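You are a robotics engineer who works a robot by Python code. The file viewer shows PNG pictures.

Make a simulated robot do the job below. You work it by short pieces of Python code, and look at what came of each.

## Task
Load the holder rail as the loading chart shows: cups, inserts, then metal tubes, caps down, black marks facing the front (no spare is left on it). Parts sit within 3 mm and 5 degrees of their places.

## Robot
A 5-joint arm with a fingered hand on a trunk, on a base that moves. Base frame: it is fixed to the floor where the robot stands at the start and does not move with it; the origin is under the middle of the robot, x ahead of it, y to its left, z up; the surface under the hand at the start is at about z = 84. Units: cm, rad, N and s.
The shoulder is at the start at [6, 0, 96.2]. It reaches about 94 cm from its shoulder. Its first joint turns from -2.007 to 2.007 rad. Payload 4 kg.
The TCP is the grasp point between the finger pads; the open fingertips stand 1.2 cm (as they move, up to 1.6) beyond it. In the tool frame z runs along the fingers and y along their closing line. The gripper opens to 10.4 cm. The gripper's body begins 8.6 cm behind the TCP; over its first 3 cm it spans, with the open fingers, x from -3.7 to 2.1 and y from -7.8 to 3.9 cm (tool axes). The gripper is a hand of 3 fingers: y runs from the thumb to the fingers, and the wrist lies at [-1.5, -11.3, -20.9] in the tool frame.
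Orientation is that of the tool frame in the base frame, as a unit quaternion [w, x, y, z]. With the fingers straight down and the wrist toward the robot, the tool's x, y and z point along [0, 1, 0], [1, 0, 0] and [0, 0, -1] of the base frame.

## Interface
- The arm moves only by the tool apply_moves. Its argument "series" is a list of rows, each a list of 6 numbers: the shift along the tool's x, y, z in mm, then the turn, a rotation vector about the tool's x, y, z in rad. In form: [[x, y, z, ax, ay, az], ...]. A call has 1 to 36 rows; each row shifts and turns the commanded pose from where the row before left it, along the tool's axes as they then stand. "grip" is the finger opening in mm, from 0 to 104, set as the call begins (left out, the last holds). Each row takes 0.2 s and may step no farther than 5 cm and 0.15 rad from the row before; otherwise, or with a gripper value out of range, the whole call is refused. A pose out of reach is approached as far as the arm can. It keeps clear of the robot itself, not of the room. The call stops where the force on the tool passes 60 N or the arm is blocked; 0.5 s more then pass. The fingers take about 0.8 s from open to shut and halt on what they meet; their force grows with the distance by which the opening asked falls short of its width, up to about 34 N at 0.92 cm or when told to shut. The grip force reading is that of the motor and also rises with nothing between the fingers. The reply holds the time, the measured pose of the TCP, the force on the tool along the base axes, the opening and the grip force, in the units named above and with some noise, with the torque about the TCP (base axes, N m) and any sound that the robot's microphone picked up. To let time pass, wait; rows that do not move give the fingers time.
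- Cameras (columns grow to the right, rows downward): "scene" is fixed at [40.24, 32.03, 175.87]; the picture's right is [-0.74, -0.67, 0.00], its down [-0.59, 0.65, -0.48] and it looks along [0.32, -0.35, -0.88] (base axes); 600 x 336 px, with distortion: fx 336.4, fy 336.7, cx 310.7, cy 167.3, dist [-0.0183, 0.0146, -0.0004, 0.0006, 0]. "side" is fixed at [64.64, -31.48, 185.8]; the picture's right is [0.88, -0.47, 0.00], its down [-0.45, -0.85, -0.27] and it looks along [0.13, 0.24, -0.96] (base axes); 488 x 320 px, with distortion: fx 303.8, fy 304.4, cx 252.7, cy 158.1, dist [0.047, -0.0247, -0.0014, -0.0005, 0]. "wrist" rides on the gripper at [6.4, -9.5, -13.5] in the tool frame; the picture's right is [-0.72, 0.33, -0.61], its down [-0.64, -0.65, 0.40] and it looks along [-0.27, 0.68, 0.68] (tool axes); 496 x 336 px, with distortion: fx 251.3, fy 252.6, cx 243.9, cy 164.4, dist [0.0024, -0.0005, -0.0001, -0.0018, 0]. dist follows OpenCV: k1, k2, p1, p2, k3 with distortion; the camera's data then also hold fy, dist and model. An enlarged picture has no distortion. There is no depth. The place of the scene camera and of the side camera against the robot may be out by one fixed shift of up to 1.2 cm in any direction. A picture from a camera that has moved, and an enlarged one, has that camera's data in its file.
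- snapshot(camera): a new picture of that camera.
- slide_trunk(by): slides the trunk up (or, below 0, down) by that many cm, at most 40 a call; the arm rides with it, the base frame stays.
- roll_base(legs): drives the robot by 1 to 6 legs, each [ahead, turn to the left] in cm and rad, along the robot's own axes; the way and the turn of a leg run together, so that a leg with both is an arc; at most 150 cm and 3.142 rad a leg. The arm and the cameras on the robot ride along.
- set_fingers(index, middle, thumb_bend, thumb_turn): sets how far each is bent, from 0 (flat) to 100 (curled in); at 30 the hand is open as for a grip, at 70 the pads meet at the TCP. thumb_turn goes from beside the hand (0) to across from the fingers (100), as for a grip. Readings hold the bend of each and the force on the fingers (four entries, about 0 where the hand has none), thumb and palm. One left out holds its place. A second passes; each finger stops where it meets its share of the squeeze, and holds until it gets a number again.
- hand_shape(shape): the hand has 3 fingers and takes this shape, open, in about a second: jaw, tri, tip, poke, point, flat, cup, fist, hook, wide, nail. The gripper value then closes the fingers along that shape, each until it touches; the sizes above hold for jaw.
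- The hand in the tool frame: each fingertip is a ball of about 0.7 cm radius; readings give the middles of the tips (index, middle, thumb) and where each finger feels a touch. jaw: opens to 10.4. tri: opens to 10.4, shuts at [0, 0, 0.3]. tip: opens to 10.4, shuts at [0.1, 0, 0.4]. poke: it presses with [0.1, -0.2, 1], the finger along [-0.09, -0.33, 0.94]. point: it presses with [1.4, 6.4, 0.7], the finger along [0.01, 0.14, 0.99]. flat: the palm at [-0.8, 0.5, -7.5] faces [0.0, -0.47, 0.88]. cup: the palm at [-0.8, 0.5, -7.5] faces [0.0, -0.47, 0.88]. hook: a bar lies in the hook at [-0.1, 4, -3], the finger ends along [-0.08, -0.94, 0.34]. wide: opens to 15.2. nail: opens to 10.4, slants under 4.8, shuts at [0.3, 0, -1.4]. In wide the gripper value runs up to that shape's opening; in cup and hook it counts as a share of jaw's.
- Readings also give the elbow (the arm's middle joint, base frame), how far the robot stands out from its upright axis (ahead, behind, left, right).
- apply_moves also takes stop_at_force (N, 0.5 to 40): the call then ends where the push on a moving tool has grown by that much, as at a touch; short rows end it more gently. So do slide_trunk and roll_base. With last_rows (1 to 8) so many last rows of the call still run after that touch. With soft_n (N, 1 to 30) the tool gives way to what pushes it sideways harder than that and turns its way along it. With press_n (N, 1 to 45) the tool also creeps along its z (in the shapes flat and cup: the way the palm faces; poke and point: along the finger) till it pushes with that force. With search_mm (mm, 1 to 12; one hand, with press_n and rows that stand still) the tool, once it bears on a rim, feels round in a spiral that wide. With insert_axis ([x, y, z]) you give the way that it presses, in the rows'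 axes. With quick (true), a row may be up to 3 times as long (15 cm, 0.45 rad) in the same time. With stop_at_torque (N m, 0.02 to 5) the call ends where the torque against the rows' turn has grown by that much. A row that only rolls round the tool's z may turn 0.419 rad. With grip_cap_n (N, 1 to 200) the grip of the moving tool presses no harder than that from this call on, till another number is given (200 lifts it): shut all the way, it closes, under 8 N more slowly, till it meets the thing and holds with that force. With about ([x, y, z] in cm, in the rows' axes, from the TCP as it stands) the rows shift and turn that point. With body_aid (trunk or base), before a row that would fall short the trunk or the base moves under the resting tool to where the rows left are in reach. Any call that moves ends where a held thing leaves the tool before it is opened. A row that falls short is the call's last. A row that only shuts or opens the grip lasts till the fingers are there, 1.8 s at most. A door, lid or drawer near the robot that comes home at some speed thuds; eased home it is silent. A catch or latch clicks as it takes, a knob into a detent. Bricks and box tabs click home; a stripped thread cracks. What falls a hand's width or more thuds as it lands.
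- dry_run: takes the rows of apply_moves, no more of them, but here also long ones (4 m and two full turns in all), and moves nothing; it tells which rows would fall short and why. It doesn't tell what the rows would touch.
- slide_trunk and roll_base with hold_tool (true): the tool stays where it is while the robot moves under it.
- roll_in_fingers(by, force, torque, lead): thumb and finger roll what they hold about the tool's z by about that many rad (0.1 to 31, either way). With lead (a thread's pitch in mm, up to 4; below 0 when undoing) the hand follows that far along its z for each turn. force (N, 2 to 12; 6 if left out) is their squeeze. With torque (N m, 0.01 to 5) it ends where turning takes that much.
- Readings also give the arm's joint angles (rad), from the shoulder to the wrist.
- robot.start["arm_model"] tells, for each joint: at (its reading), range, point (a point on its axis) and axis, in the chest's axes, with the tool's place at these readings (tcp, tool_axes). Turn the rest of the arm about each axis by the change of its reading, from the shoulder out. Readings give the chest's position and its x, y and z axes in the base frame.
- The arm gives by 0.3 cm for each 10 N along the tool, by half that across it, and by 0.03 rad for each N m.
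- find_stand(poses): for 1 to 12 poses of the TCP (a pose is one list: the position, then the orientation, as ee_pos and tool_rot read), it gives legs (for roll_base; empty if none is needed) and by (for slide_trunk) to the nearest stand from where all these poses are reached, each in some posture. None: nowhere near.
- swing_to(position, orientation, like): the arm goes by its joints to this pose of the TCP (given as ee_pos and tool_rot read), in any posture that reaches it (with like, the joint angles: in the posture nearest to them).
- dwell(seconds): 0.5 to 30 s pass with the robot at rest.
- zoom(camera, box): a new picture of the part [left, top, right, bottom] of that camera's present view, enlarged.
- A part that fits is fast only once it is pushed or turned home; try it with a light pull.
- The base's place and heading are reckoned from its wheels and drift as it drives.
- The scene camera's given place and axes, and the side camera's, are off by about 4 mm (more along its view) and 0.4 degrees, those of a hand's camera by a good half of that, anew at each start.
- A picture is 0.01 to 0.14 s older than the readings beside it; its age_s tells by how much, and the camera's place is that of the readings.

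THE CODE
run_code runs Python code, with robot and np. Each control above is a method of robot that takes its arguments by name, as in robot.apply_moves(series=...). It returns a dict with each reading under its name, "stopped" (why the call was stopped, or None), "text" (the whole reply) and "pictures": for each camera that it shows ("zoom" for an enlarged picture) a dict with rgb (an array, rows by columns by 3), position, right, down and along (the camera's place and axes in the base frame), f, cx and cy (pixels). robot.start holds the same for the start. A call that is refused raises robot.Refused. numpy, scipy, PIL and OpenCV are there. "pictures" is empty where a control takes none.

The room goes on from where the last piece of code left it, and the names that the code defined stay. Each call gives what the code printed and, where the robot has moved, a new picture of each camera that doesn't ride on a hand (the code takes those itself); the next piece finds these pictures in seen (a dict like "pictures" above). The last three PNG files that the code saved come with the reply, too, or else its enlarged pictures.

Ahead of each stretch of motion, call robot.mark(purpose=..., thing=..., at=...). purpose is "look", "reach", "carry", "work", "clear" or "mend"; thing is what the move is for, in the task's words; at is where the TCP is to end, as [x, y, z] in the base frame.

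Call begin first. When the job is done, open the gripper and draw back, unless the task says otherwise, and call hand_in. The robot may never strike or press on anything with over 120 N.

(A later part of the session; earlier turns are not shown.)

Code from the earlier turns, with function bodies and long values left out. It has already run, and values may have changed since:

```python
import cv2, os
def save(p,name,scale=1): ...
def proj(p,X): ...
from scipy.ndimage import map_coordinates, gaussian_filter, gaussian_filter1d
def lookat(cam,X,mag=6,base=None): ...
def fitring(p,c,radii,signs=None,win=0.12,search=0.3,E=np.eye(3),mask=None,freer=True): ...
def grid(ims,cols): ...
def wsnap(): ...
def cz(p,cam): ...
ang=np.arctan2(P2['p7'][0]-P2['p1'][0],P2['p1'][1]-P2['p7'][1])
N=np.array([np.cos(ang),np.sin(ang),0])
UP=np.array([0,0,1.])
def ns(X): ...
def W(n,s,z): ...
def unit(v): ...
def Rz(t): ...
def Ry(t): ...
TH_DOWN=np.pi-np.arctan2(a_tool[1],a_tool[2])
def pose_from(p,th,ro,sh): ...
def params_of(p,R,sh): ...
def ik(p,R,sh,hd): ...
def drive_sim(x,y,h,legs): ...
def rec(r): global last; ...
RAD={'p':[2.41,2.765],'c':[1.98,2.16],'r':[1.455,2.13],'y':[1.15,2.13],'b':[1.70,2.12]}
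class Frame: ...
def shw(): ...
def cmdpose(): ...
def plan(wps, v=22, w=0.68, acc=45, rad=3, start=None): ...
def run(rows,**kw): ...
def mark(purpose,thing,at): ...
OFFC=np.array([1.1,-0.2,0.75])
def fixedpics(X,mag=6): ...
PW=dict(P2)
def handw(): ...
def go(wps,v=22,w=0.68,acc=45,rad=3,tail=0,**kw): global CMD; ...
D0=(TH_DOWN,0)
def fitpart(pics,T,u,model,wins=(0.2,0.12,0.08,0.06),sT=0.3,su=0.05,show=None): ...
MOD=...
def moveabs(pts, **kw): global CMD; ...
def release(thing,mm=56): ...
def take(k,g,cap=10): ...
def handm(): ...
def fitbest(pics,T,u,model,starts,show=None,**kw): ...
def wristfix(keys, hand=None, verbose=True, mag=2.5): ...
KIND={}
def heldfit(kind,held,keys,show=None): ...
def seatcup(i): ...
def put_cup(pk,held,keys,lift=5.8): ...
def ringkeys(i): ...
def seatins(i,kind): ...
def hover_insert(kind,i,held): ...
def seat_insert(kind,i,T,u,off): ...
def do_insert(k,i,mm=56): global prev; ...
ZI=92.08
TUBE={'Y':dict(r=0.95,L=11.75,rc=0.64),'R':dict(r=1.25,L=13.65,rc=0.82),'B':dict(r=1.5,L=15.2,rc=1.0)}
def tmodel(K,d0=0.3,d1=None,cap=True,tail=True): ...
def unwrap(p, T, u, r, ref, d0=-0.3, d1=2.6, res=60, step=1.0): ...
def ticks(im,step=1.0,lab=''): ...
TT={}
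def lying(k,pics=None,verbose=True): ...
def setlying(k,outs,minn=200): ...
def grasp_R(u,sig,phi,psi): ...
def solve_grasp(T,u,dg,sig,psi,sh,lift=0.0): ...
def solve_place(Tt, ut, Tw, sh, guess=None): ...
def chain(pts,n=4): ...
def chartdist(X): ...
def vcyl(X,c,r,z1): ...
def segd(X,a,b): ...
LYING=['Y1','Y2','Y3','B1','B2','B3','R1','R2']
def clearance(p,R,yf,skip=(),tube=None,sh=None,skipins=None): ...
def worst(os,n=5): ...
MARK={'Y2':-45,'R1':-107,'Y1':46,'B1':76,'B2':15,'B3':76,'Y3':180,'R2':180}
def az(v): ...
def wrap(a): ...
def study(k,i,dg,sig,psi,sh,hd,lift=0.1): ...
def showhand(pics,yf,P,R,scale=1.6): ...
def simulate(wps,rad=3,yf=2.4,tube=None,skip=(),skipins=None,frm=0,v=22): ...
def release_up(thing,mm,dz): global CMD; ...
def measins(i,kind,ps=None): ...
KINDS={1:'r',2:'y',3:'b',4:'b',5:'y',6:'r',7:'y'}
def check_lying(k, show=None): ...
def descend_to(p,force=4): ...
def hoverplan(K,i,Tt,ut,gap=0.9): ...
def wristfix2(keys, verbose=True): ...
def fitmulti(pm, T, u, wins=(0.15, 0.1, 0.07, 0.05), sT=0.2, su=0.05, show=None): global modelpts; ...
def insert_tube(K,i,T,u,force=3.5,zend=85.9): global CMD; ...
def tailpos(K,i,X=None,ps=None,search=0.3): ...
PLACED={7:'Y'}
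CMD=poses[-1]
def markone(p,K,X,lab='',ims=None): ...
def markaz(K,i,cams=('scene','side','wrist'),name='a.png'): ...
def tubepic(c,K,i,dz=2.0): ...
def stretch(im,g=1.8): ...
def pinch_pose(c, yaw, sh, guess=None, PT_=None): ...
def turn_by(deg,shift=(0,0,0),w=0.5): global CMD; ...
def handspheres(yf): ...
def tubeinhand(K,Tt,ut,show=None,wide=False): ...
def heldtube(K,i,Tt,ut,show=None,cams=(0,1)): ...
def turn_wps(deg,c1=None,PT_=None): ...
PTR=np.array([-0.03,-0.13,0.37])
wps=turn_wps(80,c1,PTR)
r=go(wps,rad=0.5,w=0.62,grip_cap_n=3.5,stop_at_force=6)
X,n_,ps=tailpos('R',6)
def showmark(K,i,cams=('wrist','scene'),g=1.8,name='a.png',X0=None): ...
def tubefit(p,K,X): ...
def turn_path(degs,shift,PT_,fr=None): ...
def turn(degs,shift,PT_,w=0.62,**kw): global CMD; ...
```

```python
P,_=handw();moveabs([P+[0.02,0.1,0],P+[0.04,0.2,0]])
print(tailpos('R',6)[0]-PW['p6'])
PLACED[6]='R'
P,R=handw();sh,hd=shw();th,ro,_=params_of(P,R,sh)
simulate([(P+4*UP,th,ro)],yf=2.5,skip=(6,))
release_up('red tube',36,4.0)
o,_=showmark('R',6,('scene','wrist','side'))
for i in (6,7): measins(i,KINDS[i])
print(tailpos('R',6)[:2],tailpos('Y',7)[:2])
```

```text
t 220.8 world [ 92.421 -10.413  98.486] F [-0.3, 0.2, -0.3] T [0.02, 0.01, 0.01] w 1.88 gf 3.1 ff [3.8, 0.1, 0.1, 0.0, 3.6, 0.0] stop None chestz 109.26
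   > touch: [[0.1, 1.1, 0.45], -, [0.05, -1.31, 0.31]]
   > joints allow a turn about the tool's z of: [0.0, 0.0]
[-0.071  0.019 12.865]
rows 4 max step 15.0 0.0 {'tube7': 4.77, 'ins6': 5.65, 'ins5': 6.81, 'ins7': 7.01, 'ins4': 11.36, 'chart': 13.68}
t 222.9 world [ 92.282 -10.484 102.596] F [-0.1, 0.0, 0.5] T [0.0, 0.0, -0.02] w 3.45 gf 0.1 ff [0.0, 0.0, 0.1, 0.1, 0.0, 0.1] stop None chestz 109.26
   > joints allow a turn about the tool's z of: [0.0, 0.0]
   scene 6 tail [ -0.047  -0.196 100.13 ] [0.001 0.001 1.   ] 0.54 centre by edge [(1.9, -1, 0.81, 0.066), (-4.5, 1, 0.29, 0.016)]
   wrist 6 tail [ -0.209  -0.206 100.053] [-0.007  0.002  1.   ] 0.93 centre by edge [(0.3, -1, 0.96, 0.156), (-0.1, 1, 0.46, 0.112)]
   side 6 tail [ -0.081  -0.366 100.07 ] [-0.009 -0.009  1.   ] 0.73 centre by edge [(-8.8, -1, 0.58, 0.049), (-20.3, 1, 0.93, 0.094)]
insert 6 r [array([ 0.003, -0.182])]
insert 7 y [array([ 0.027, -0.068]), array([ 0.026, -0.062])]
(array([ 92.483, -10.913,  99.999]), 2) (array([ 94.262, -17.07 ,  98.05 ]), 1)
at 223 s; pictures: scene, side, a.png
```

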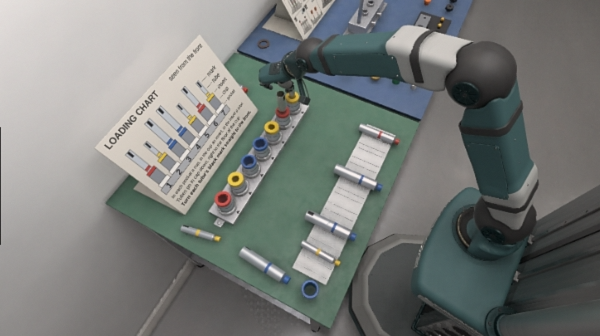

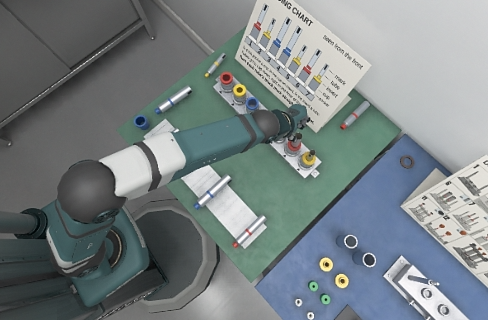

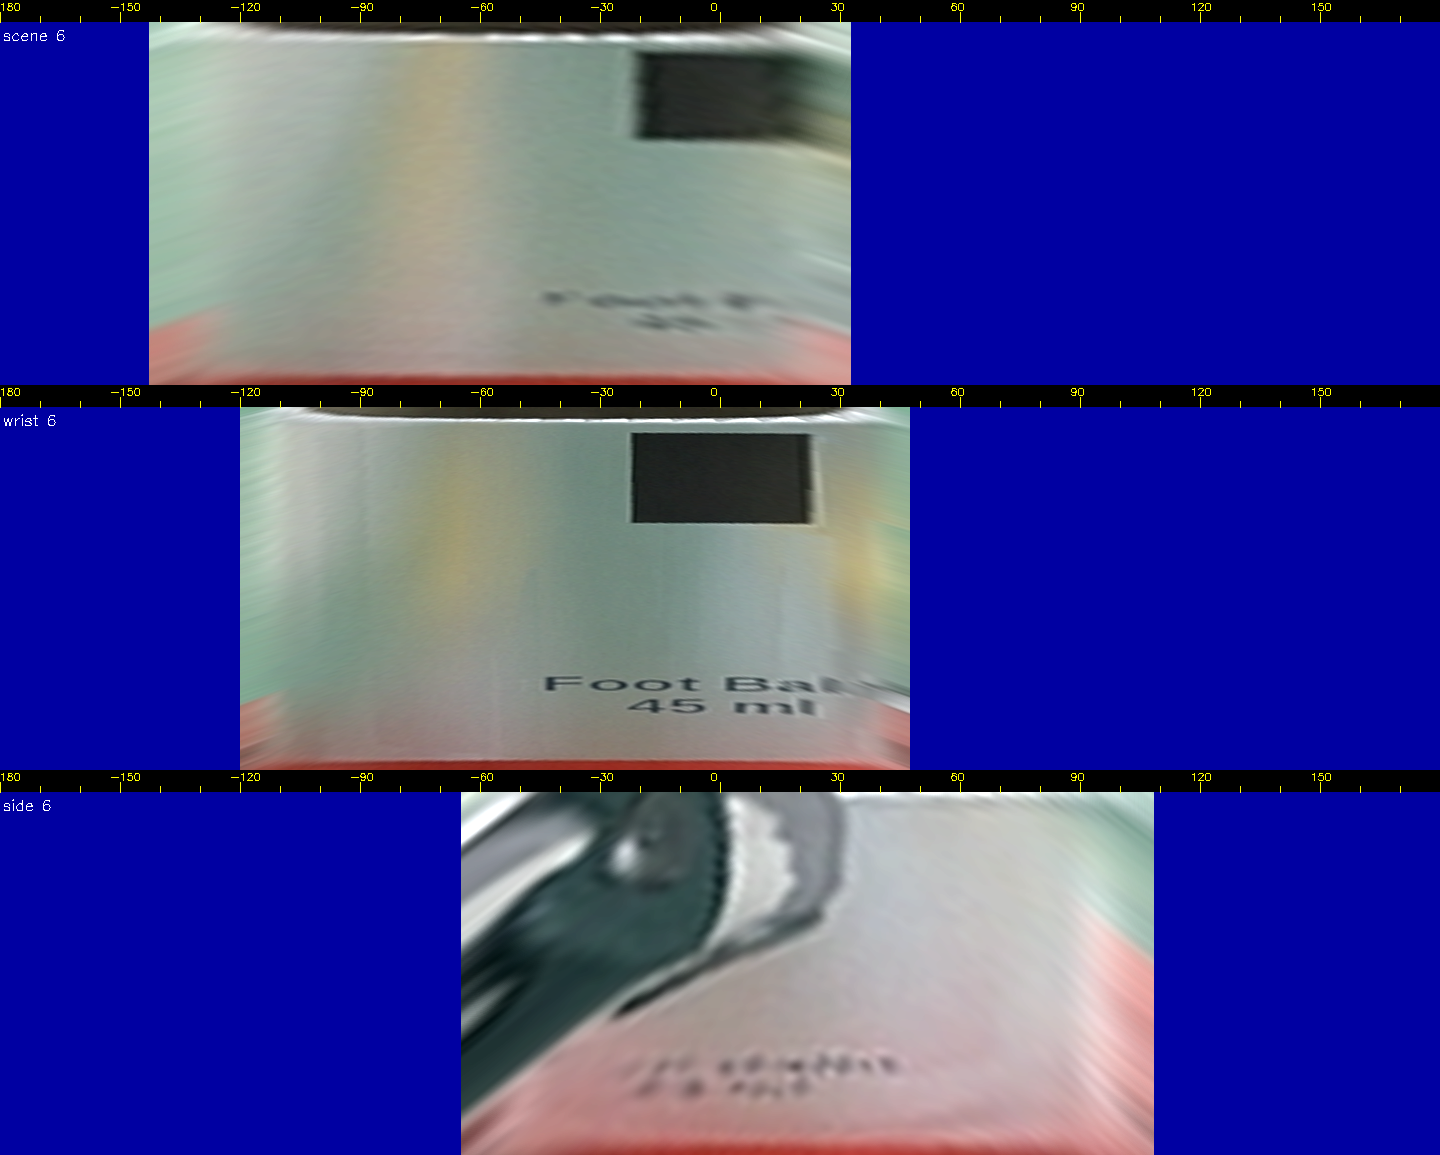

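```python
for k in ('Y1','Y3','B1','B2','B3','R2'):
    if k=='Y3': TT[k]=dict(T=W(62.45,-2.15,85.5),u=unit(W(1,-0.03,0)))
    if k=='Y1': TT[k]['T']=TT[k]['T']-0.12*TT[k]['u']
    setlying(k,lying(k),230)
MARK.update(Y3=207,R2=165)
keepP,keepL=dict(PLACED),list(LYING)
for n0 in (76,80,83):
    print('=== stand n',n0);PLACED=dict(keepP);LYING=list(keepL)
    hdL=ang-np.pi/2
    for k,i,dg,psi,z in (('Y3',5,1.5,-12,109),('B3',4,1.6,30,109),('B2',3,1.8,0,109),('Y1',2,1.5,4,124),('R2',1,1.4,-15,107)):
        study(k,i,dg,1,psi,W(n0,38.5,z),hdL,lift=-0.1);PLACED[i]=k[0];LYING.remove(k)
PLACED,LYING=keepP,keepL
```

```text
Y1 [94.588  9.428 84.94 ] 10.48 [288]
   Y1 [94.542  9.431 84.94 ] 10.49 [286]
   Y3 [62.305 -2.07  85.5  ] -2.99 [273]
   Y3 [62.319 -2.067 85.5  ] -2.49 [58]
   B1 [75.706  7.312 85.49 ] -4.53 [350]
   B1 [75.667  7.305 85.49 ] -4.57 [342]
   B2 [64.863 -9.795 86.05 ] -0.02 [340]
   B2 [64.981 -9.992 86.05 ] 0.46 [28]
   B3 [ 63.895 -27.002  86.05 ] 0.11 [336]
   B3 [ 63.948 -27.039  86.05 ] 0.01 [308]
   R2 [ 63.342 -44.718  85.8  ] 0.06 [322]
   R2 [ 63.32  -44.742  85.8  ] -0.0 [304]
=== stand n 76
Y3 -> 5 phi 17.3 pick (array([ 0.36 ,  0.452,  2.541, -0.753, -0.38 ]), np.float64(27.7)) place (array([-0.096,  0.729,  1.968, -0.887,  1.386]), np.float64(44.7)) turn needed -173.0
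   pick {'table': 0.17, 'B2': 2.59, 'B1': 3.41, 'b3': 5.6} place {'tube6': 3.1, 'ins5': 3.65, 'ins4': 4.06, 'ins3': 4.14, 'ins2': 4.19}
B3 -> 4 phi 1.9 pick (array([ 0.215,  1.21 ,  0.675,  1.131, -0.235]), np.float64(68.0)) place (array([-0.109,  0.695,  2.196, -1.294,  1.551]), np.float64(38.3)) turn needed 1.0
   pick {'table': -0.28, 'R2': 9.2, 'B2': 12.53, 'tube5': 14.77} place {'ins1': 2.87, 'ins2': 3.63, 'tube5': 3.69, 'ins3': 5.74, 'ins4': 6.34}
B2 -> 3 phi 11.8 pick (array([ 0.266,  0.489,  2.193, -0.213, -0.335]), np.float64(38.4)) place (array([-0.121,  0.513,  2.428, -1.206,  1.445]), np.float64(31.3)) turn needed 30.0
   pick {'table': 1.17, 'ins1': 11.39, 'B1': 11.44, 'b3': 12.64} place {'tube4': 2.58, 'ins1': 5.95, 'ins3': 6.84, 'ins2': 7.1, 'ins4': 7.51}
Y1 -> 2 phi -10.7 pick (array([-0.448,  0.931,  2.5  , -0.89 ,  0.334]), np.float64(29.0)) place (array([-0.145,  1.419,  2.099, -2.096,  1.684]), np.float64(41.1)) turn needed 2.0
   pick {'table': -0.09, 'chart': 2.44, 'ins1': 4.71, 'ins2': 10.76} place {'ins1': 0.74, 'table': 1.51, 'B1': 2.08, 'ins2': 2.15, 'tube3': 2.79}
R2 -> 1 phi 10.1 pick (array([ 0.176,  1.281,  0.675,  0.263, -0.214]), np.float64(68.0)) place (array([-0.161,  0.414,  2.819, -1.521,  1.464]), np.float64(18.6)) turn needed -137.0
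   pick {'table': 0.27, 'ins6': 11.86, 'ins5': 12.15, 'tube6': 12.27} place {'tube2': 3.23, 'ins1': 5.6, 'ins2': 6.44, 'tube3': 9.1, 'B1': 10.3}
=== stand n 80
Y3 -> 5 phi 22.0 pick (array([ 0.435,  0.48 ,  2.506, -0.772, -0.475]), np.float64(28.8)) place (array([-0.036,  0.686,  1.98 , -0.792,  1.333]), np.float64(44.3)) turn needed -170.0
   pick {'table': 0.17, 'B2': 2.55, 'B1': 3.33, 'b3': 6.0} place {'tube6': 3.19, 'ins5': 3.65, 'ins4': 4.23, 'ins6': 4.67, 'ins3': 4.98}
B3 -> 4 phi 2.4 pick (array([ 0.269,  1.279,  0.541,  1.195, -0.294]), np.float64(68.9)) place (array([-0.043,  0.683,  2.216, -1.295,  1.545]), np.float64(37.7)) turn needed 5.0
   pick {'table': -0.28, 'R2': 9.2, 'B2': 12.53, 'tube5': 14.64} place {'ins1': 2.5, 'ins2': 3.41, 'tube5': 3.84, 'ins3': 5.63, 'ins4': 6.38}
B2 -> 3 phi 15.2 pick (array([ 0.334,  0.508,  2.164, -0.221, -0.423]), np.float64(39.2)) place (array([-0.046,  0.465,  2.449, -1.133,  1.409]), np.float64(30.6)) turn needed 34.0
   pick {'table': 1.17, 'ins1': 10.49, 'B1': 11.12, 'ins2': 12.4} place {'tube4': 2.75, 'ins1': 6.48, 'ins3': 6.95, 'ins2': 7.22, 'ins4': 7.56}
Y1 -> 2 phi -6.5 pick (array([-0.349,  0.928,  2.536, -0.908,  0.207]), np.float64(27.9)) place (array([-0.059,  1.382,  2.162, -2.065,  1.64 ]), np.float64(39.3)) turn needed 7.0
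   pick {'table': -0.09, 'chart': 2.39, 'ins1': 5.15, 'ins2': 11.06} place {'ins1': 1.23, 'ins2': 2.44, 'tube3': 2.96, 'table': 3.02, 'B1': 4.15}
R2 -> 1 phi 12.7 pick (array([ 0.219,  1.327,  0.587,  0.296, -0.267]), np.float64(68.6)) place (array([-0.063,  0.356,  2.848, -1.457,  1.436]), np.float64(17.6)) turn needed -131.0
   pick {'table': 0.27, 'tube3': 10.7, 'ins6': 11.19, 'ins5': 11.53} place {'tube2': 3.43, 'ins1': 5.78, 'ins2': 6.52, 'tube3': 9.27, 'ins3': 10.74}
=== stand n 83
Y3 -> 5 phi 25.5 pick (array([ 0.488,  0.506,  2.474, -0.79 , -0.543]), np.float64(29.8)) place (array([ 0.009,  0.658,  1.979, -0.716,  1.291]), np.float64(44.4)) turn needed -168.0
   pick {'table': 0.17, 'B2': 2.52, 'B1': 3.23, 'b3': 6.29} place {'tube6': 3.25, 'ins5': 3.65, 'ins4': 4.35, 'ins6': 4.7, 'ins3': 5.67}
B3 -> 4 phi 2.8 pick (array([ 0.309,  1.389,  0.326,  1.298, -0.337]), np.float64(69.7)) place (array([ 0.007,  0.676,  2.226, -1.292,  1.541]), np.float64(37.4)) turn needed 7.0
   pick {'table': -0.28, 'R2': 9.21, 'B2': 12.53, 'tube5': 14.55} place {'ins1': 2.35, 'ins2': 3.31, 'tube5': 3.96, 'ins3': 5.57, 'ins4': 6.4}
B2 -> 3 phi 17.7 pick (array([ 0.384,  0.526,  2.138, -0.229, -0.487]), np.float64(39.9)) place (array([ 0.01 ,  0.432,  2.457, -1.073,  1.381]), np.float64(30.4)) turn needed 37.0
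   pick {'table': 1.17, 'ins1': 9.82, 'B1': 10.71, 'ins2': 11.81} place {'tube4': 2.88, 'ins3': 6.95, 'ins1': 6.96, 'ins2': 7.32, 'ins4': 7.6}
Y1 -> 2 phi -3.4 pick (array([-0.269,  0.927,  2.558, -0.922,  0.107]), np.float64(27.2)) place (array([ 0.006,  1.351,  2.204, -2.032,  1.606]), np.float64(38.0)) turn needed 11.0
   pick {'table': -0.09, 'chart': 2.33, 'ins1': 5.48, 'ins2': 11.31} place {'ins1': 1.65, 'ins2': 2.66, 'tube3': 3.09, 'table': 4.18, 'ins3': 4.78}
R2 -> 1 phi 14.6 pick (array([ 0.252,  1.381,  0.484,  0.338, -0.307]), np.float64(69.2)) place (array([ 0.013,  0.312,  2.861, -1.4  ,  1.415]), np.float64(17.2)) turn needed -127.0
   pick {'table': 0.27, 'tube3': 9.3, 'tube2': 10.42, 'tube4': 10.47} place {'tube2': 3.58, 'ins1': 5.79, 'ins2': 6.58, 'tube3': 9.42, 'ins3': 10.86}
at 223 s; pictures: 933_zoom.png, 934_zoom.png, 935_zoom.png
```

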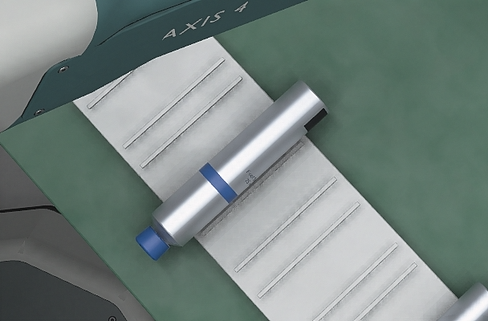

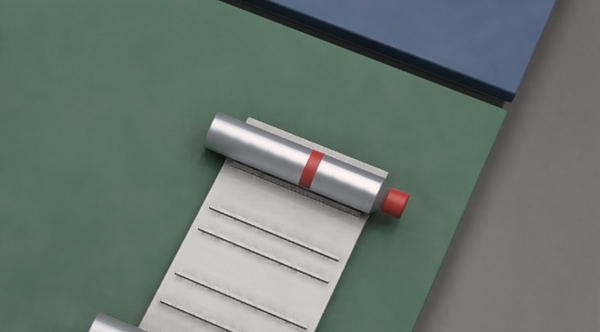

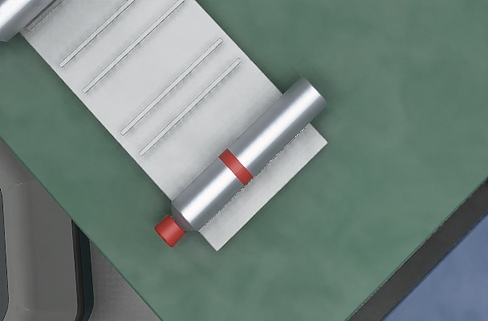

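```python
def basew():
    sh,hd=shw(); return sh[:2]-6*np.array([np.cos(hd),np.sin(hd)]),hd
def drive_check(legs,armq=None):
    b,hd=basew();bn=ns([*b,0]);o=drive_sim(bn[0],bn[1],hd-ang,legs)
    ring=np.array([(28.6,-9),(28.6,9),(20.5,24.5),(7,32.6),(-7,32.6),(-20.5,24.5),(-28.6,9),(-28.6,-9),(-20.5,-24.5),(-7,-32.6),(7,-32.6),(20.5,-24.5),(28.6,-9)])
    ring=np.vstack([np.linspace(a,c,6) for a,c in zip(ring[:-1],ring[1:])]);m={'table':99,'left':99,'wall':99,'hand-wall':99,'hand-chart':99}
    for x,y,h in o:
        Q=np.array([x,y])+ring@Rz(h)[:2,:2].T
        m['table']=min(m['table'],np.hypot(np.maximum(46.3-Q[:,0],0),np.maximum(Q[:,1]-13.3,0)).min());m['left']=min(m['left'],96-Q[:,1].max());m['wall']=min(m['wall'],119.5-Q[:,0].max())
        if armq is not None:
            P,R=handw();Hs=handspheres(2.5);Xh=(P+Hs[:,:3]@R.T-np.r_[b,0])@Rz(-hd).T@Rz(h+ang).T+W(x,y,0)
            m['hand-wall']=min(m['hand-wall'],(120-Xh@N-Hs[:,3]).min());m['hand-chart']=min(m['hand-chart'],(chartdist(Xh)-Hs[:,3]).min())
    print('from',bn[:2],np.degrees(hd-ang).round(1),'to',o[-1][:2],np.degrees(o[-1][2]).round(1),{k:round(float(v),1) for k,v in m.items()});return o
b,hd=basew();t1=np.pi/2-(hd-ang)
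legs1=[[-7,0.35],[0,t1-0.35],[45.5,0],[47.1,-np.pi/2],[18,0]]
drive_check(legs1)
sh,hd=shw();trav=sh+42*np.array([np.cos(hd-1.42),np.sin(hd-1.42),0]);trav[2]=106
P,R=handw();mid=sh+50*np.array([np.cos(hd-0.55),np.sin(hd-0.55),0]);mid[2]=107
wps=[(P+3*UP-4*N,TH_DOWN,-0.4),(mid,*D0),(trav,*D0)]
rows=simulate(wps,rad=[3,12],yf=2.5);print(ns(trav),ik(trav,pose_from(trav,*D0,sh),sh,hd),robot.dry_run(series=rows)['text'])
```

```text
from [ 17.713 -19.71 ] -7.4 to [58.742 55.453] -0.0 {'table': 0.0, 'left': 7.6, 'wall': 32.2, 'hand-wall': 99.0, 'hand-chart': 99.0}
rows 20 max step 42.7 0.132 {'tube6': 1.74, 'tube7': 6.38, 'ins6': 9.55, 'ins5': 10.29, 'ins7': 10.51, 'ins4': 13.88}
[ 24.595 -62.469 106.   ] (array([ 1.456, -0.14 ,  2.293,  0.343,  0.   ]), np.float64(35.4)) every row is in reach
fingertips at the last pose, as now bent (base frame): [[40.5, -57.1, 105.7], [38.8, -54.6, 110.8], [39.1, -52.2, 105.8]]
at 223 s; pictures: scene, side
```

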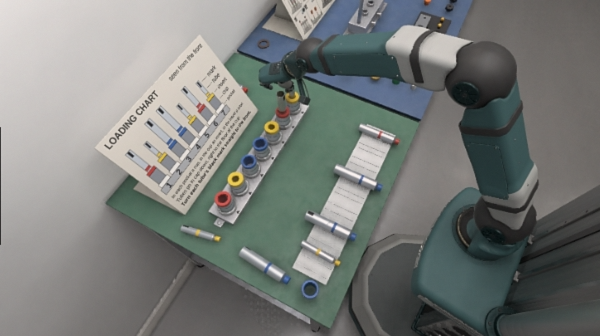

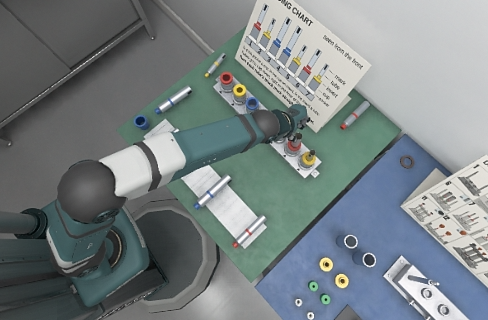

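```python
import inspect
a=robot.snapshot(camera='scene')['pictures']['scene'];b=robot.snapshot(camera='side')['pictures']['side']
save(a,'a.png',2);save(b,'b.png',2);save(wsnap(),'c.png',2)
print({k:last[k] for k in last if k not in('pictures','text')})
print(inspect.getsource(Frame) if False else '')
```

```text
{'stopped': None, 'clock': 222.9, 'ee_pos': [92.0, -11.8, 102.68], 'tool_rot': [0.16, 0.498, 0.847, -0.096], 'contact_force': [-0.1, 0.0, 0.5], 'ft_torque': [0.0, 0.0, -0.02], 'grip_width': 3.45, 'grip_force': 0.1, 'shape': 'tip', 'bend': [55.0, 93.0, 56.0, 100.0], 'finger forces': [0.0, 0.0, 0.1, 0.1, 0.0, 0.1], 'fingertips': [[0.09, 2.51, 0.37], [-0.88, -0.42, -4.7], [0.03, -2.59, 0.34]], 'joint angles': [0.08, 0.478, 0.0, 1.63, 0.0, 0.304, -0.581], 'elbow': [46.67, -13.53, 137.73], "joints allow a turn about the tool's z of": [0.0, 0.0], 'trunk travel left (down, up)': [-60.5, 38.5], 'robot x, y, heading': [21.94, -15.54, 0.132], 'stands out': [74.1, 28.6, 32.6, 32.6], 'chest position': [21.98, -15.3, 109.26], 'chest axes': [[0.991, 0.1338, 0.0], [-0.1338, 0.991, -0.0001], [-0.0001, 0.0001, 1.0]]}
at 223 s; pictures: a.png, b.png, c.png
```

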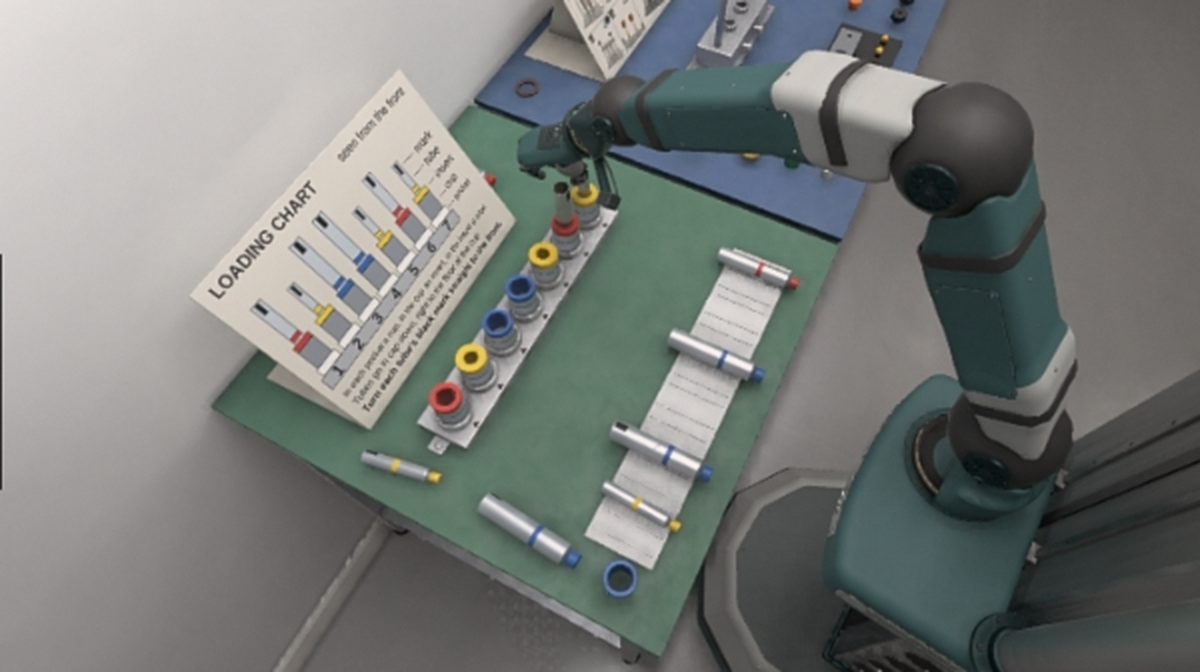

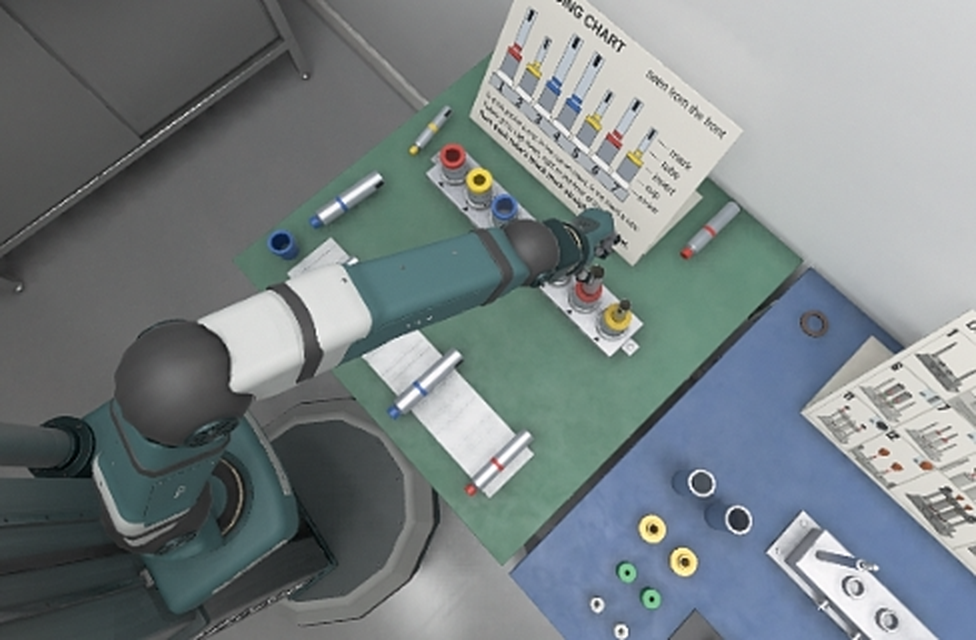

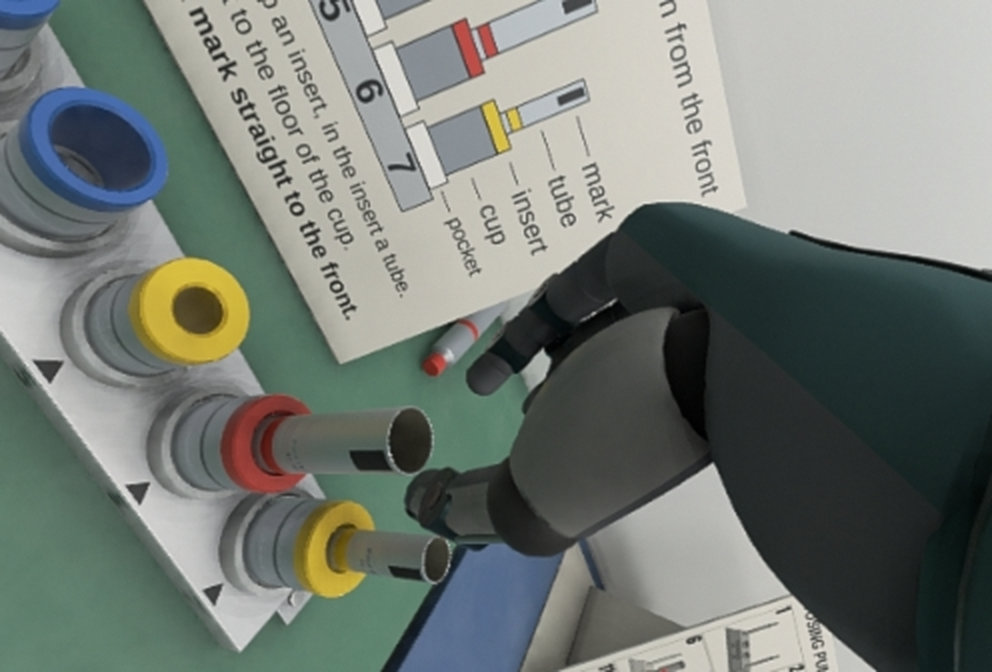

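```python
o=drive_check(legs1+[[24,0]])
ims=[]
for p,c in((a,'scene'),(b,'side')):
    pp=cz(p,c); im=cv2.resize(p['rgb'],None,fx=2,fy=2,interpolation=cv2.INTER_CUBIC)
    for x,y,h in o[::12]:
        th=np.linspace(0,2*np.pi,60);X=np.array([W(x+33.2*np.cos(t),y+33.2*np.sin(t),0) for t in th])
        for q in X:
            d=q-pp['position']
            if d@pp['along']>0.6*np.linalg.norm(d):
                u_,v_=proj(pp,q)*2
                cv2.circle(im,(int(u_),int(v_)),1,(255,0,255),-1)
    ims.append(im)
save(ims[0],'a.png');save(ims[1],'b.png')
save(robot.start['pictures']['wrist'],'c.png',1.5)
print(ns([0,0,0]))
```

```text
from [ 17.713 -19.71 ] -7.4 to [82.742 55.453] -0.0 {'table': 0.0, 'left': 7.6, 'wall': 8.2, 'hand-wall': 99.0, 'hand-chart': 99.0}
[0. 0. 0.]
at 223 s; pictures: a.png, b.png, c.png
```

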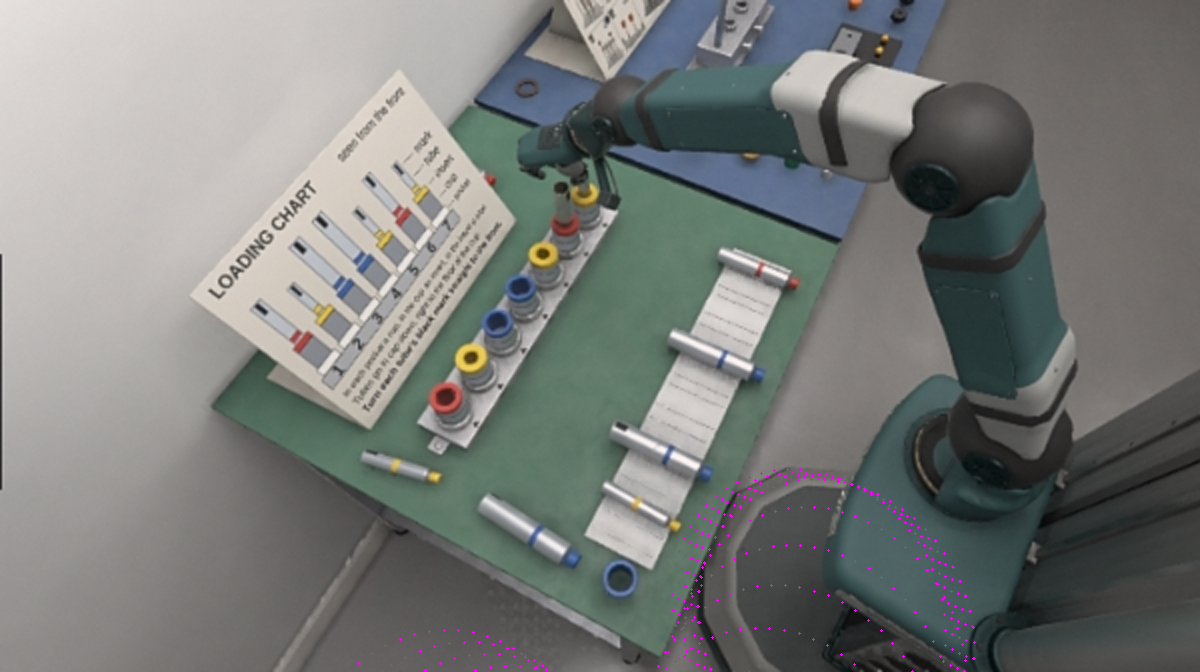

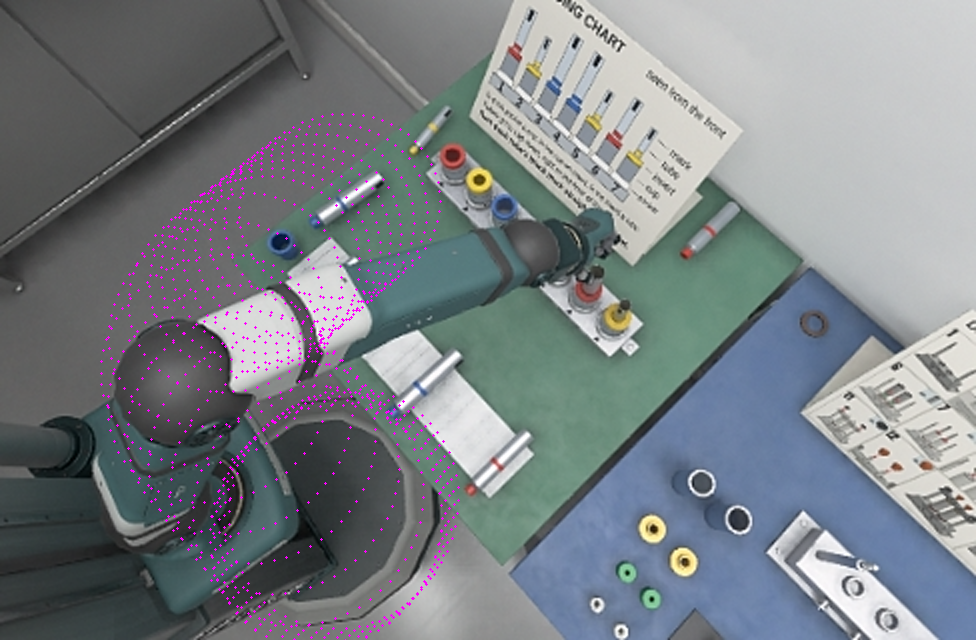

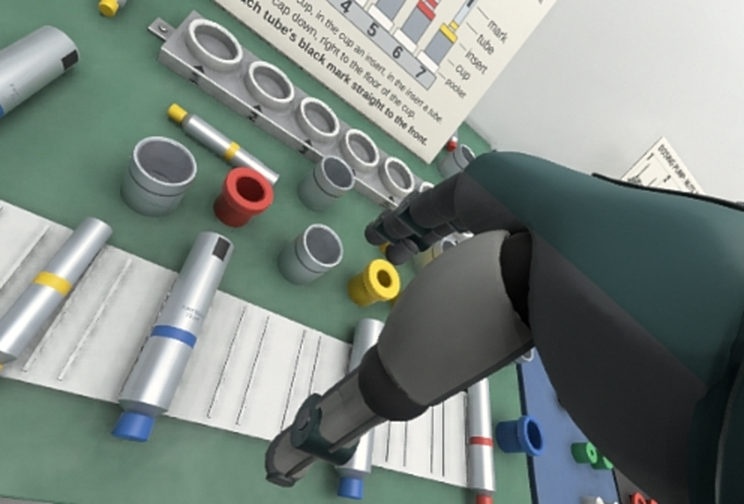

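```python
rows=simulate(wps,rad=[3,12],yf=2.6,frm=0)
mark('clear','red tube in pocket 6',wps[-1][0])
r=go(wps,rad=[3,12])
for K,i in(('R',6),('Y',7)):
    X,n_,ps=tailpos(K,i);print(i,X-np.r_[PW['p%d'%i][:2],0],n_,'ins',PW['i%d'%i][:2]-PW['p%d'%i][:2])
o6,im6=showmark('R',6,cams=('scene','side'),name=None);o7,im7=showmark('Y',7,cams=('scene','side'),name=None)
save(grid([p['rgb'] for p in fixedpics(np.r_[PW['p6'][:2],94],5)],2),'a.png')
o=drive_check(legs1,armq=True)
```

```text
rows 20 max step 42.7 0.132 {'tube6': 1.78, 'tube7': 6.4, 'ins6': 9.55, 'ins5': 10.29, 'ins7': 10.51, 'ins4': 13.88}
t 227.4 world [ 40.258 -53.574 106.096] F [0.3, 0.0, -0.4] T [0.01, -0.01, -0.01] w 3.45 gf 0.1 ff [0.1, 0.0, 0.0, 0.0, 0.1, 0.0] stop None chestz 109.26
   > joints allow a turn about the tool's z of: [0.0, 0.0]
6 [ 0.004 -0.27  99.996] 2 ins [ 0.003 -0.182]
7 [ 0.046 -0.031 98.003] 2 ins [ 0.026 -0.065]
   scene 6 tail [ -0.036  -0.217 100.113] [0.002 0.    1.   ] 0.62 centre by edge [(1.5, -1, 0.82, 0.063), (-4.8, 1, 0.29, 0.019)]
   side 6 tail [ -0.023  -0.285 100.124] [0.002 0.002 1.   ] 0.89 centre by edge [(0.4, -1, 0.71, 0.068), (-1.1, 1, 1.0, 0.129)]
   scene 7 tail [ 0.027  0.004 98.085] [0.018 0.004 1.   ] 0.57 centre by edge [(2.0, -1, 0.79, 0.049), (-9.3, 1, 0.33, 0.014)]
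   side 7 tail [ 0.047 -0.041 98.062] [0.016 0.01  1.   ] 0.88 centre by edge [(-0.1, -1, 0.83, 0.066), (-2.0, 1, 0.99, 0.077)]
from [ 17.713 -19.71 ] -7.4 to [58.742 55.453] -0.0 {'table': 0.0, 'left': 7.6, 'wall': 32.2, 'hand-wall': 41.5, 'hand-chart': 32.2}
at 227 s; pictures: scene, side, a.png
```

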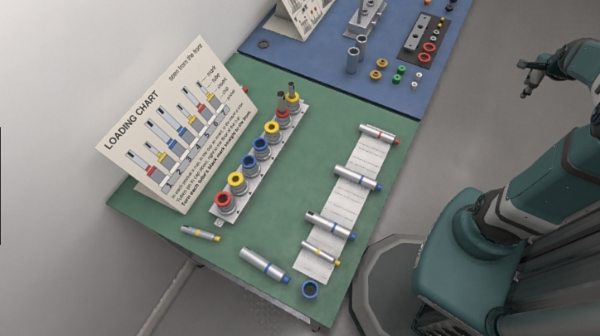

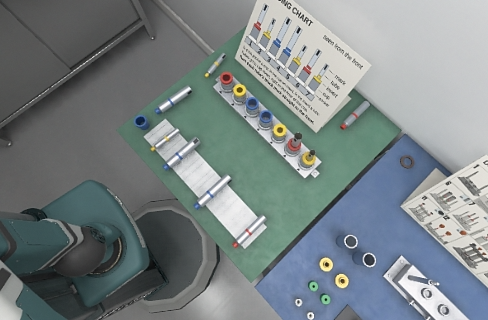

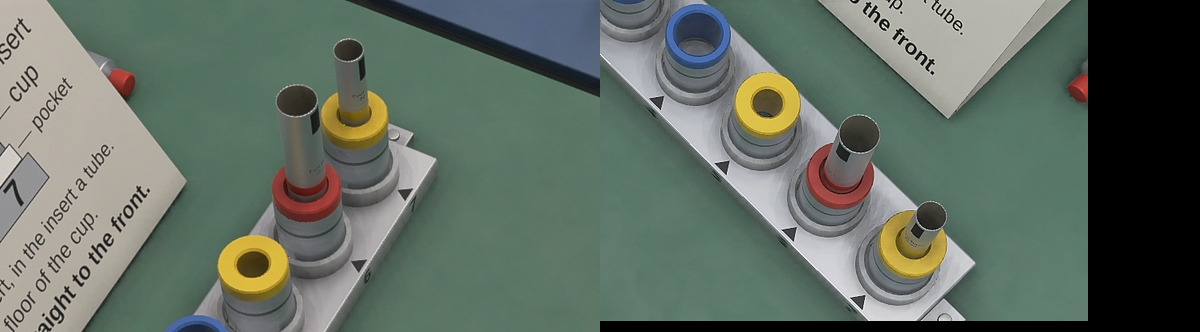

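```python
print(RAD);print(MOD);print(KIND)
for i in range(1,8): print(i,PW['p%d'%i],'cup',(PW['c%d'%i]-PW['p%d'%i]),'ins',(PW['i%d'%i]-PW['p%d'%i]))
def avgpic(c,X,mag=6,n=4):
    ps=[cz(lookat(c,np.asarray(X)-OFFC,mag),c) for _ in range(n)];o=dict(ps[0]);o['rgb']=np.mean([p['rgb'] for p in ps],0).round().astype(np.uint8);return o
P6=[avgpic(c,np.r_[PW['p6'][:2],93.5]) for c in('scene','side')]
def drawring(im,p,c,r,sc,col=(255,0,255),step=8):
    for t in np.radians(np.arange(0,360,step)):
        u_,v_=(proj(p,c+r*np.array([np.cos(t),np.sin(t),0]))+0.5)*sc-0.5;cv2.circle(im,(int(round(u_)),int(round(v_))),1,col,-1)
ims=[]
for p in P6:
    im=cv2.resize(p['rgb'],None,fx=2.4,fy=2.4,interpolation=cv2.INTER_CUBIC)
    for i in(5,6,7):
        c=PW['p%d'%i]
        drawring(im,p,c,RAD['p'][1],2.4,(0,255,255));drawring(im,p,np.r_[c[:2],ZI],2.2,2.4)
    drawring(im,p,np.r_[PW['p6'][:2],100.1],1.25,2.4);drawring(im,p,np.r_[PW['p7'][:2],98.05],.95,2.4)
    ims.append(im)
save(ims[0],'a.png');save(ims[1],'b.png')
```

```text
{'p': [2.41, 2.765], 'c': [1.98, 2.16], 'r': [1.455, 2.13], 'y': [1.15, 2.13], 'b': [1.7, 2.12]}
{'c': [('ring', 0, 1.98, 0, 'all'), ('ring', 0, 2.16, 0, 'all'), ('ring', 1.35, 2.2, 0, 'near'), ('ring', 1.6, 2.2, 0, 'near'), ('sil', 0.3, 5.0, 2.2), ('ring', 5.13, 2.2, 0, 'near')], 'r': [('ring', 0, 1.455, 0, 'all'), ('ring', 0, 2.13, 0, 'all'), ('sil', 0.25, 0.95, 2.2), ('sil', 2.2, 4.1, 1.83), ('ring', 4.25, 1.83, 0, 'near')], 'y': [('ring', 0, 1.15, 0, 'all'), ('ring', 0, 2.13, 0, 'all'), ('sil', 0.25, 0.95, 2.2), ('sil', 2.2, 4.1, 1.83), ('ring', 4.25, 1.83, 0, 'near')], 'b': [('ring', 0, 1.7, 0, 'all'), ('ring', 0, 2.13, 0, 'all'), ('sil', 0.25, 0.95, 2.2), ('sil', 2.2, 4.1, 1.83), ('ring', 4.25, 1.83, 0, 'near')]}
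{'i6': 'r', 'i7': 'y', 'i4': 'b', 'i5': 'y', 'i3': 'b', 'i2': 'y', 'i1': 'r'}
1 [83.722 21.315 87.235] cup [ 0.002 -0.065  3.825] ins [-0.069 -0.028  4.845]
2 [85.474 14.926 87.235] cup [-0.049 -0.013  3.825] ins [0.11  0.03  4.845]
3 [87.224  8.539 87.235] cup [-0.101 -0.008  3.825] ins [-0.136  0.062  4.845]
4 [88.976  2.147 87.235] cup [0.013 0.059 3.825] ins [-0.003  0.079  4.845]
5 [90.724 -4.247 87.235] cup [ 0.003 -0.082  3.825] ins [-0.039 -0.037  4.845]
6 [ 92.477 -10.641  87.235] cup [0.063 0.031 3.825] ins [ 0.003 -0.182  4.845]
7 [ 94.237 -17.029  87.235] cup [-0.023  0.056  3.825] ins [ 0.026 -0.065  4.845]
at 227 s; pictures: a.png, b.png
```

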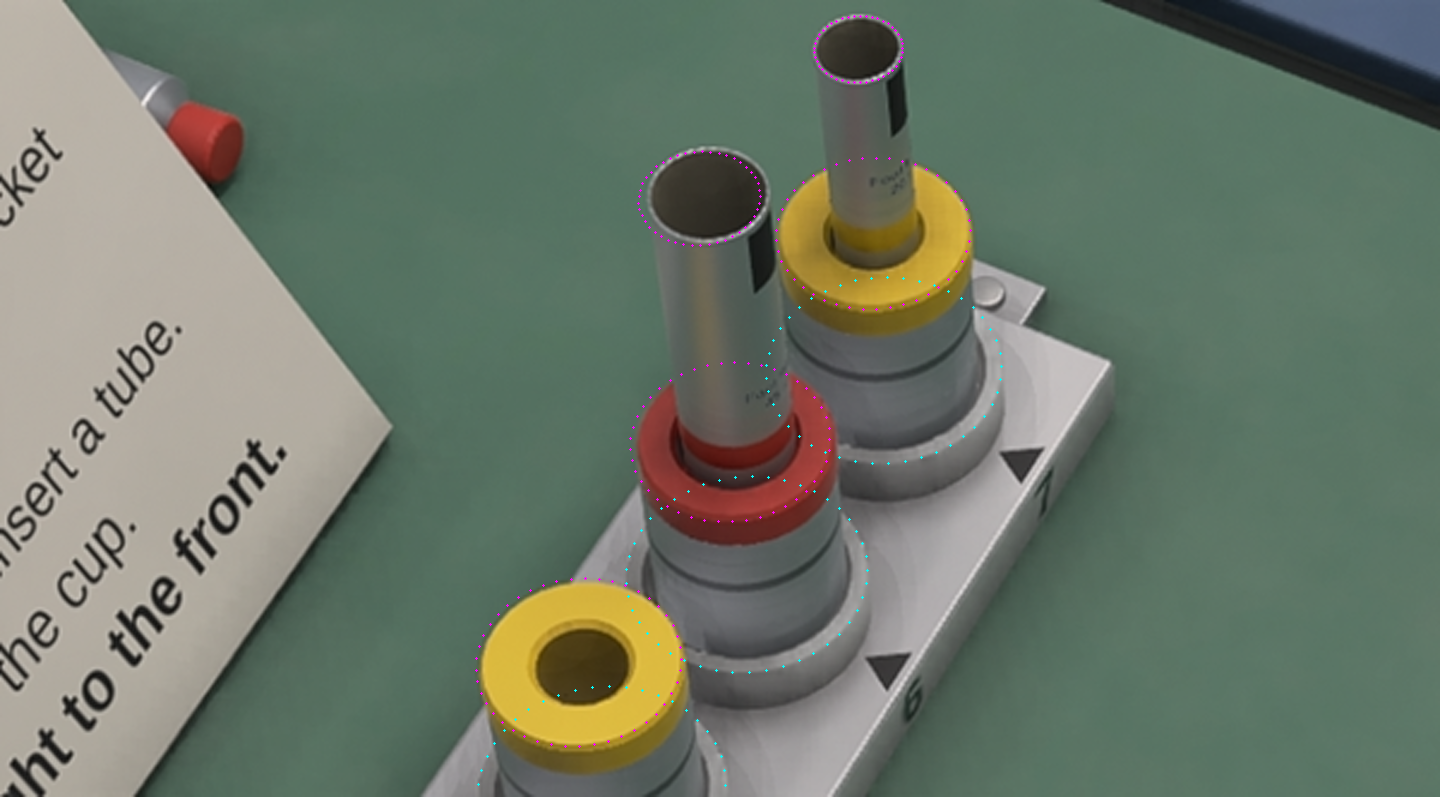

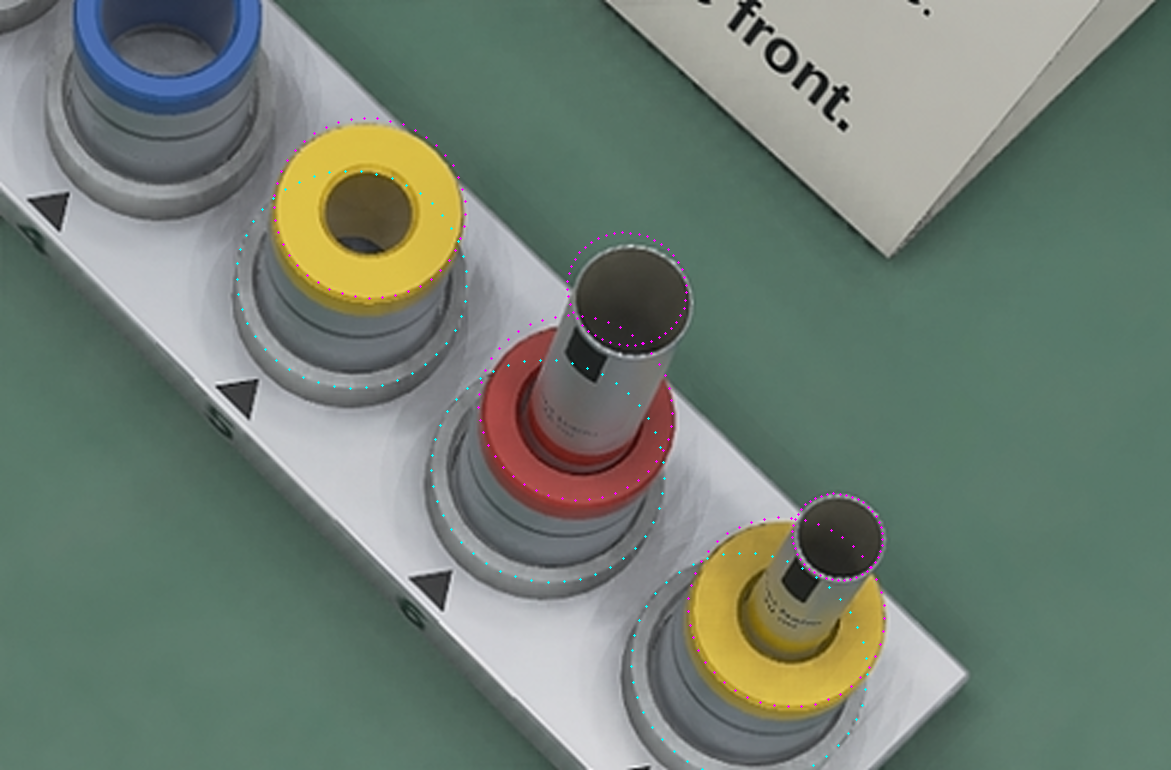

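```python
def tcp_after(legs):
    b,hd=basew();bn=ns([*b,0]);x,y,h=drive_sim(bn[0],bn[1],hd-ang,legs)[-1];P,R=handw()
    return (P-np.r_[b,0])@Rz(-hd).T@Rz(h+ang).T+W(x,y,0)
mark('reach','metal tubes, from the left side of the table',tcp_after(legs1))
r=rec(robot.roll_base(legs=[[float(a_),float(b_)] for a_,b_ in legs1]));print(r['text'])
CMD=cmdpose()
b_,hd=basew();print(ns([*b_,0]),np.degrees(hd-ang),handw()[0])
save(wsnap(),'c.png',2)
```

```text
clock: 239.9
ee_pos: [59.78, 33.88, 106.23]
tool_rot: [0.002, 0.977, 0.214, 0.001]
contact_force: [0.0, 0.5, 0.1]
ft_torque: [0.0, -0.03, 0.02]
grip_width: 3.45
grip_force: 0.0
shape: tip
bend: [55.0, 93.0, 56.0, 100.0]
finger forces: [0.1, 0.0, 0.1, 0.1, 0.0, 0.1]
fingertips: [[0.09, 2.51, 0.37], [-0.88, -0.42, -4.7], [0.03, -2.59, 0.34]]
joint angles: [1.456, -0.148, 0.0, 2.302, 0.0, 0.337, 0.0]
elbow: [40.68, 72.4, 143.51]
trunk travel left (down, up): [-60.5, 38.5]
robot x, y, heading: [34.96, 69.17, 0.316]
stands out: [28.6, 28.6, 32.6, 46.1]
chest position: [35.26, 69.35, 109.25]
chest axes: [[0.9502, 0.3116, 0.0002], [-0.3116, 0.9502, 0.0], [-0.0002, -0.0001, 1.0]]
cut short: leg 4
[52.517 58.591  0.   ] 3.0963564503801435 [ 59.937  35.083 106.02 ]
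at 240 s; pictures: scene, side, c.png
```

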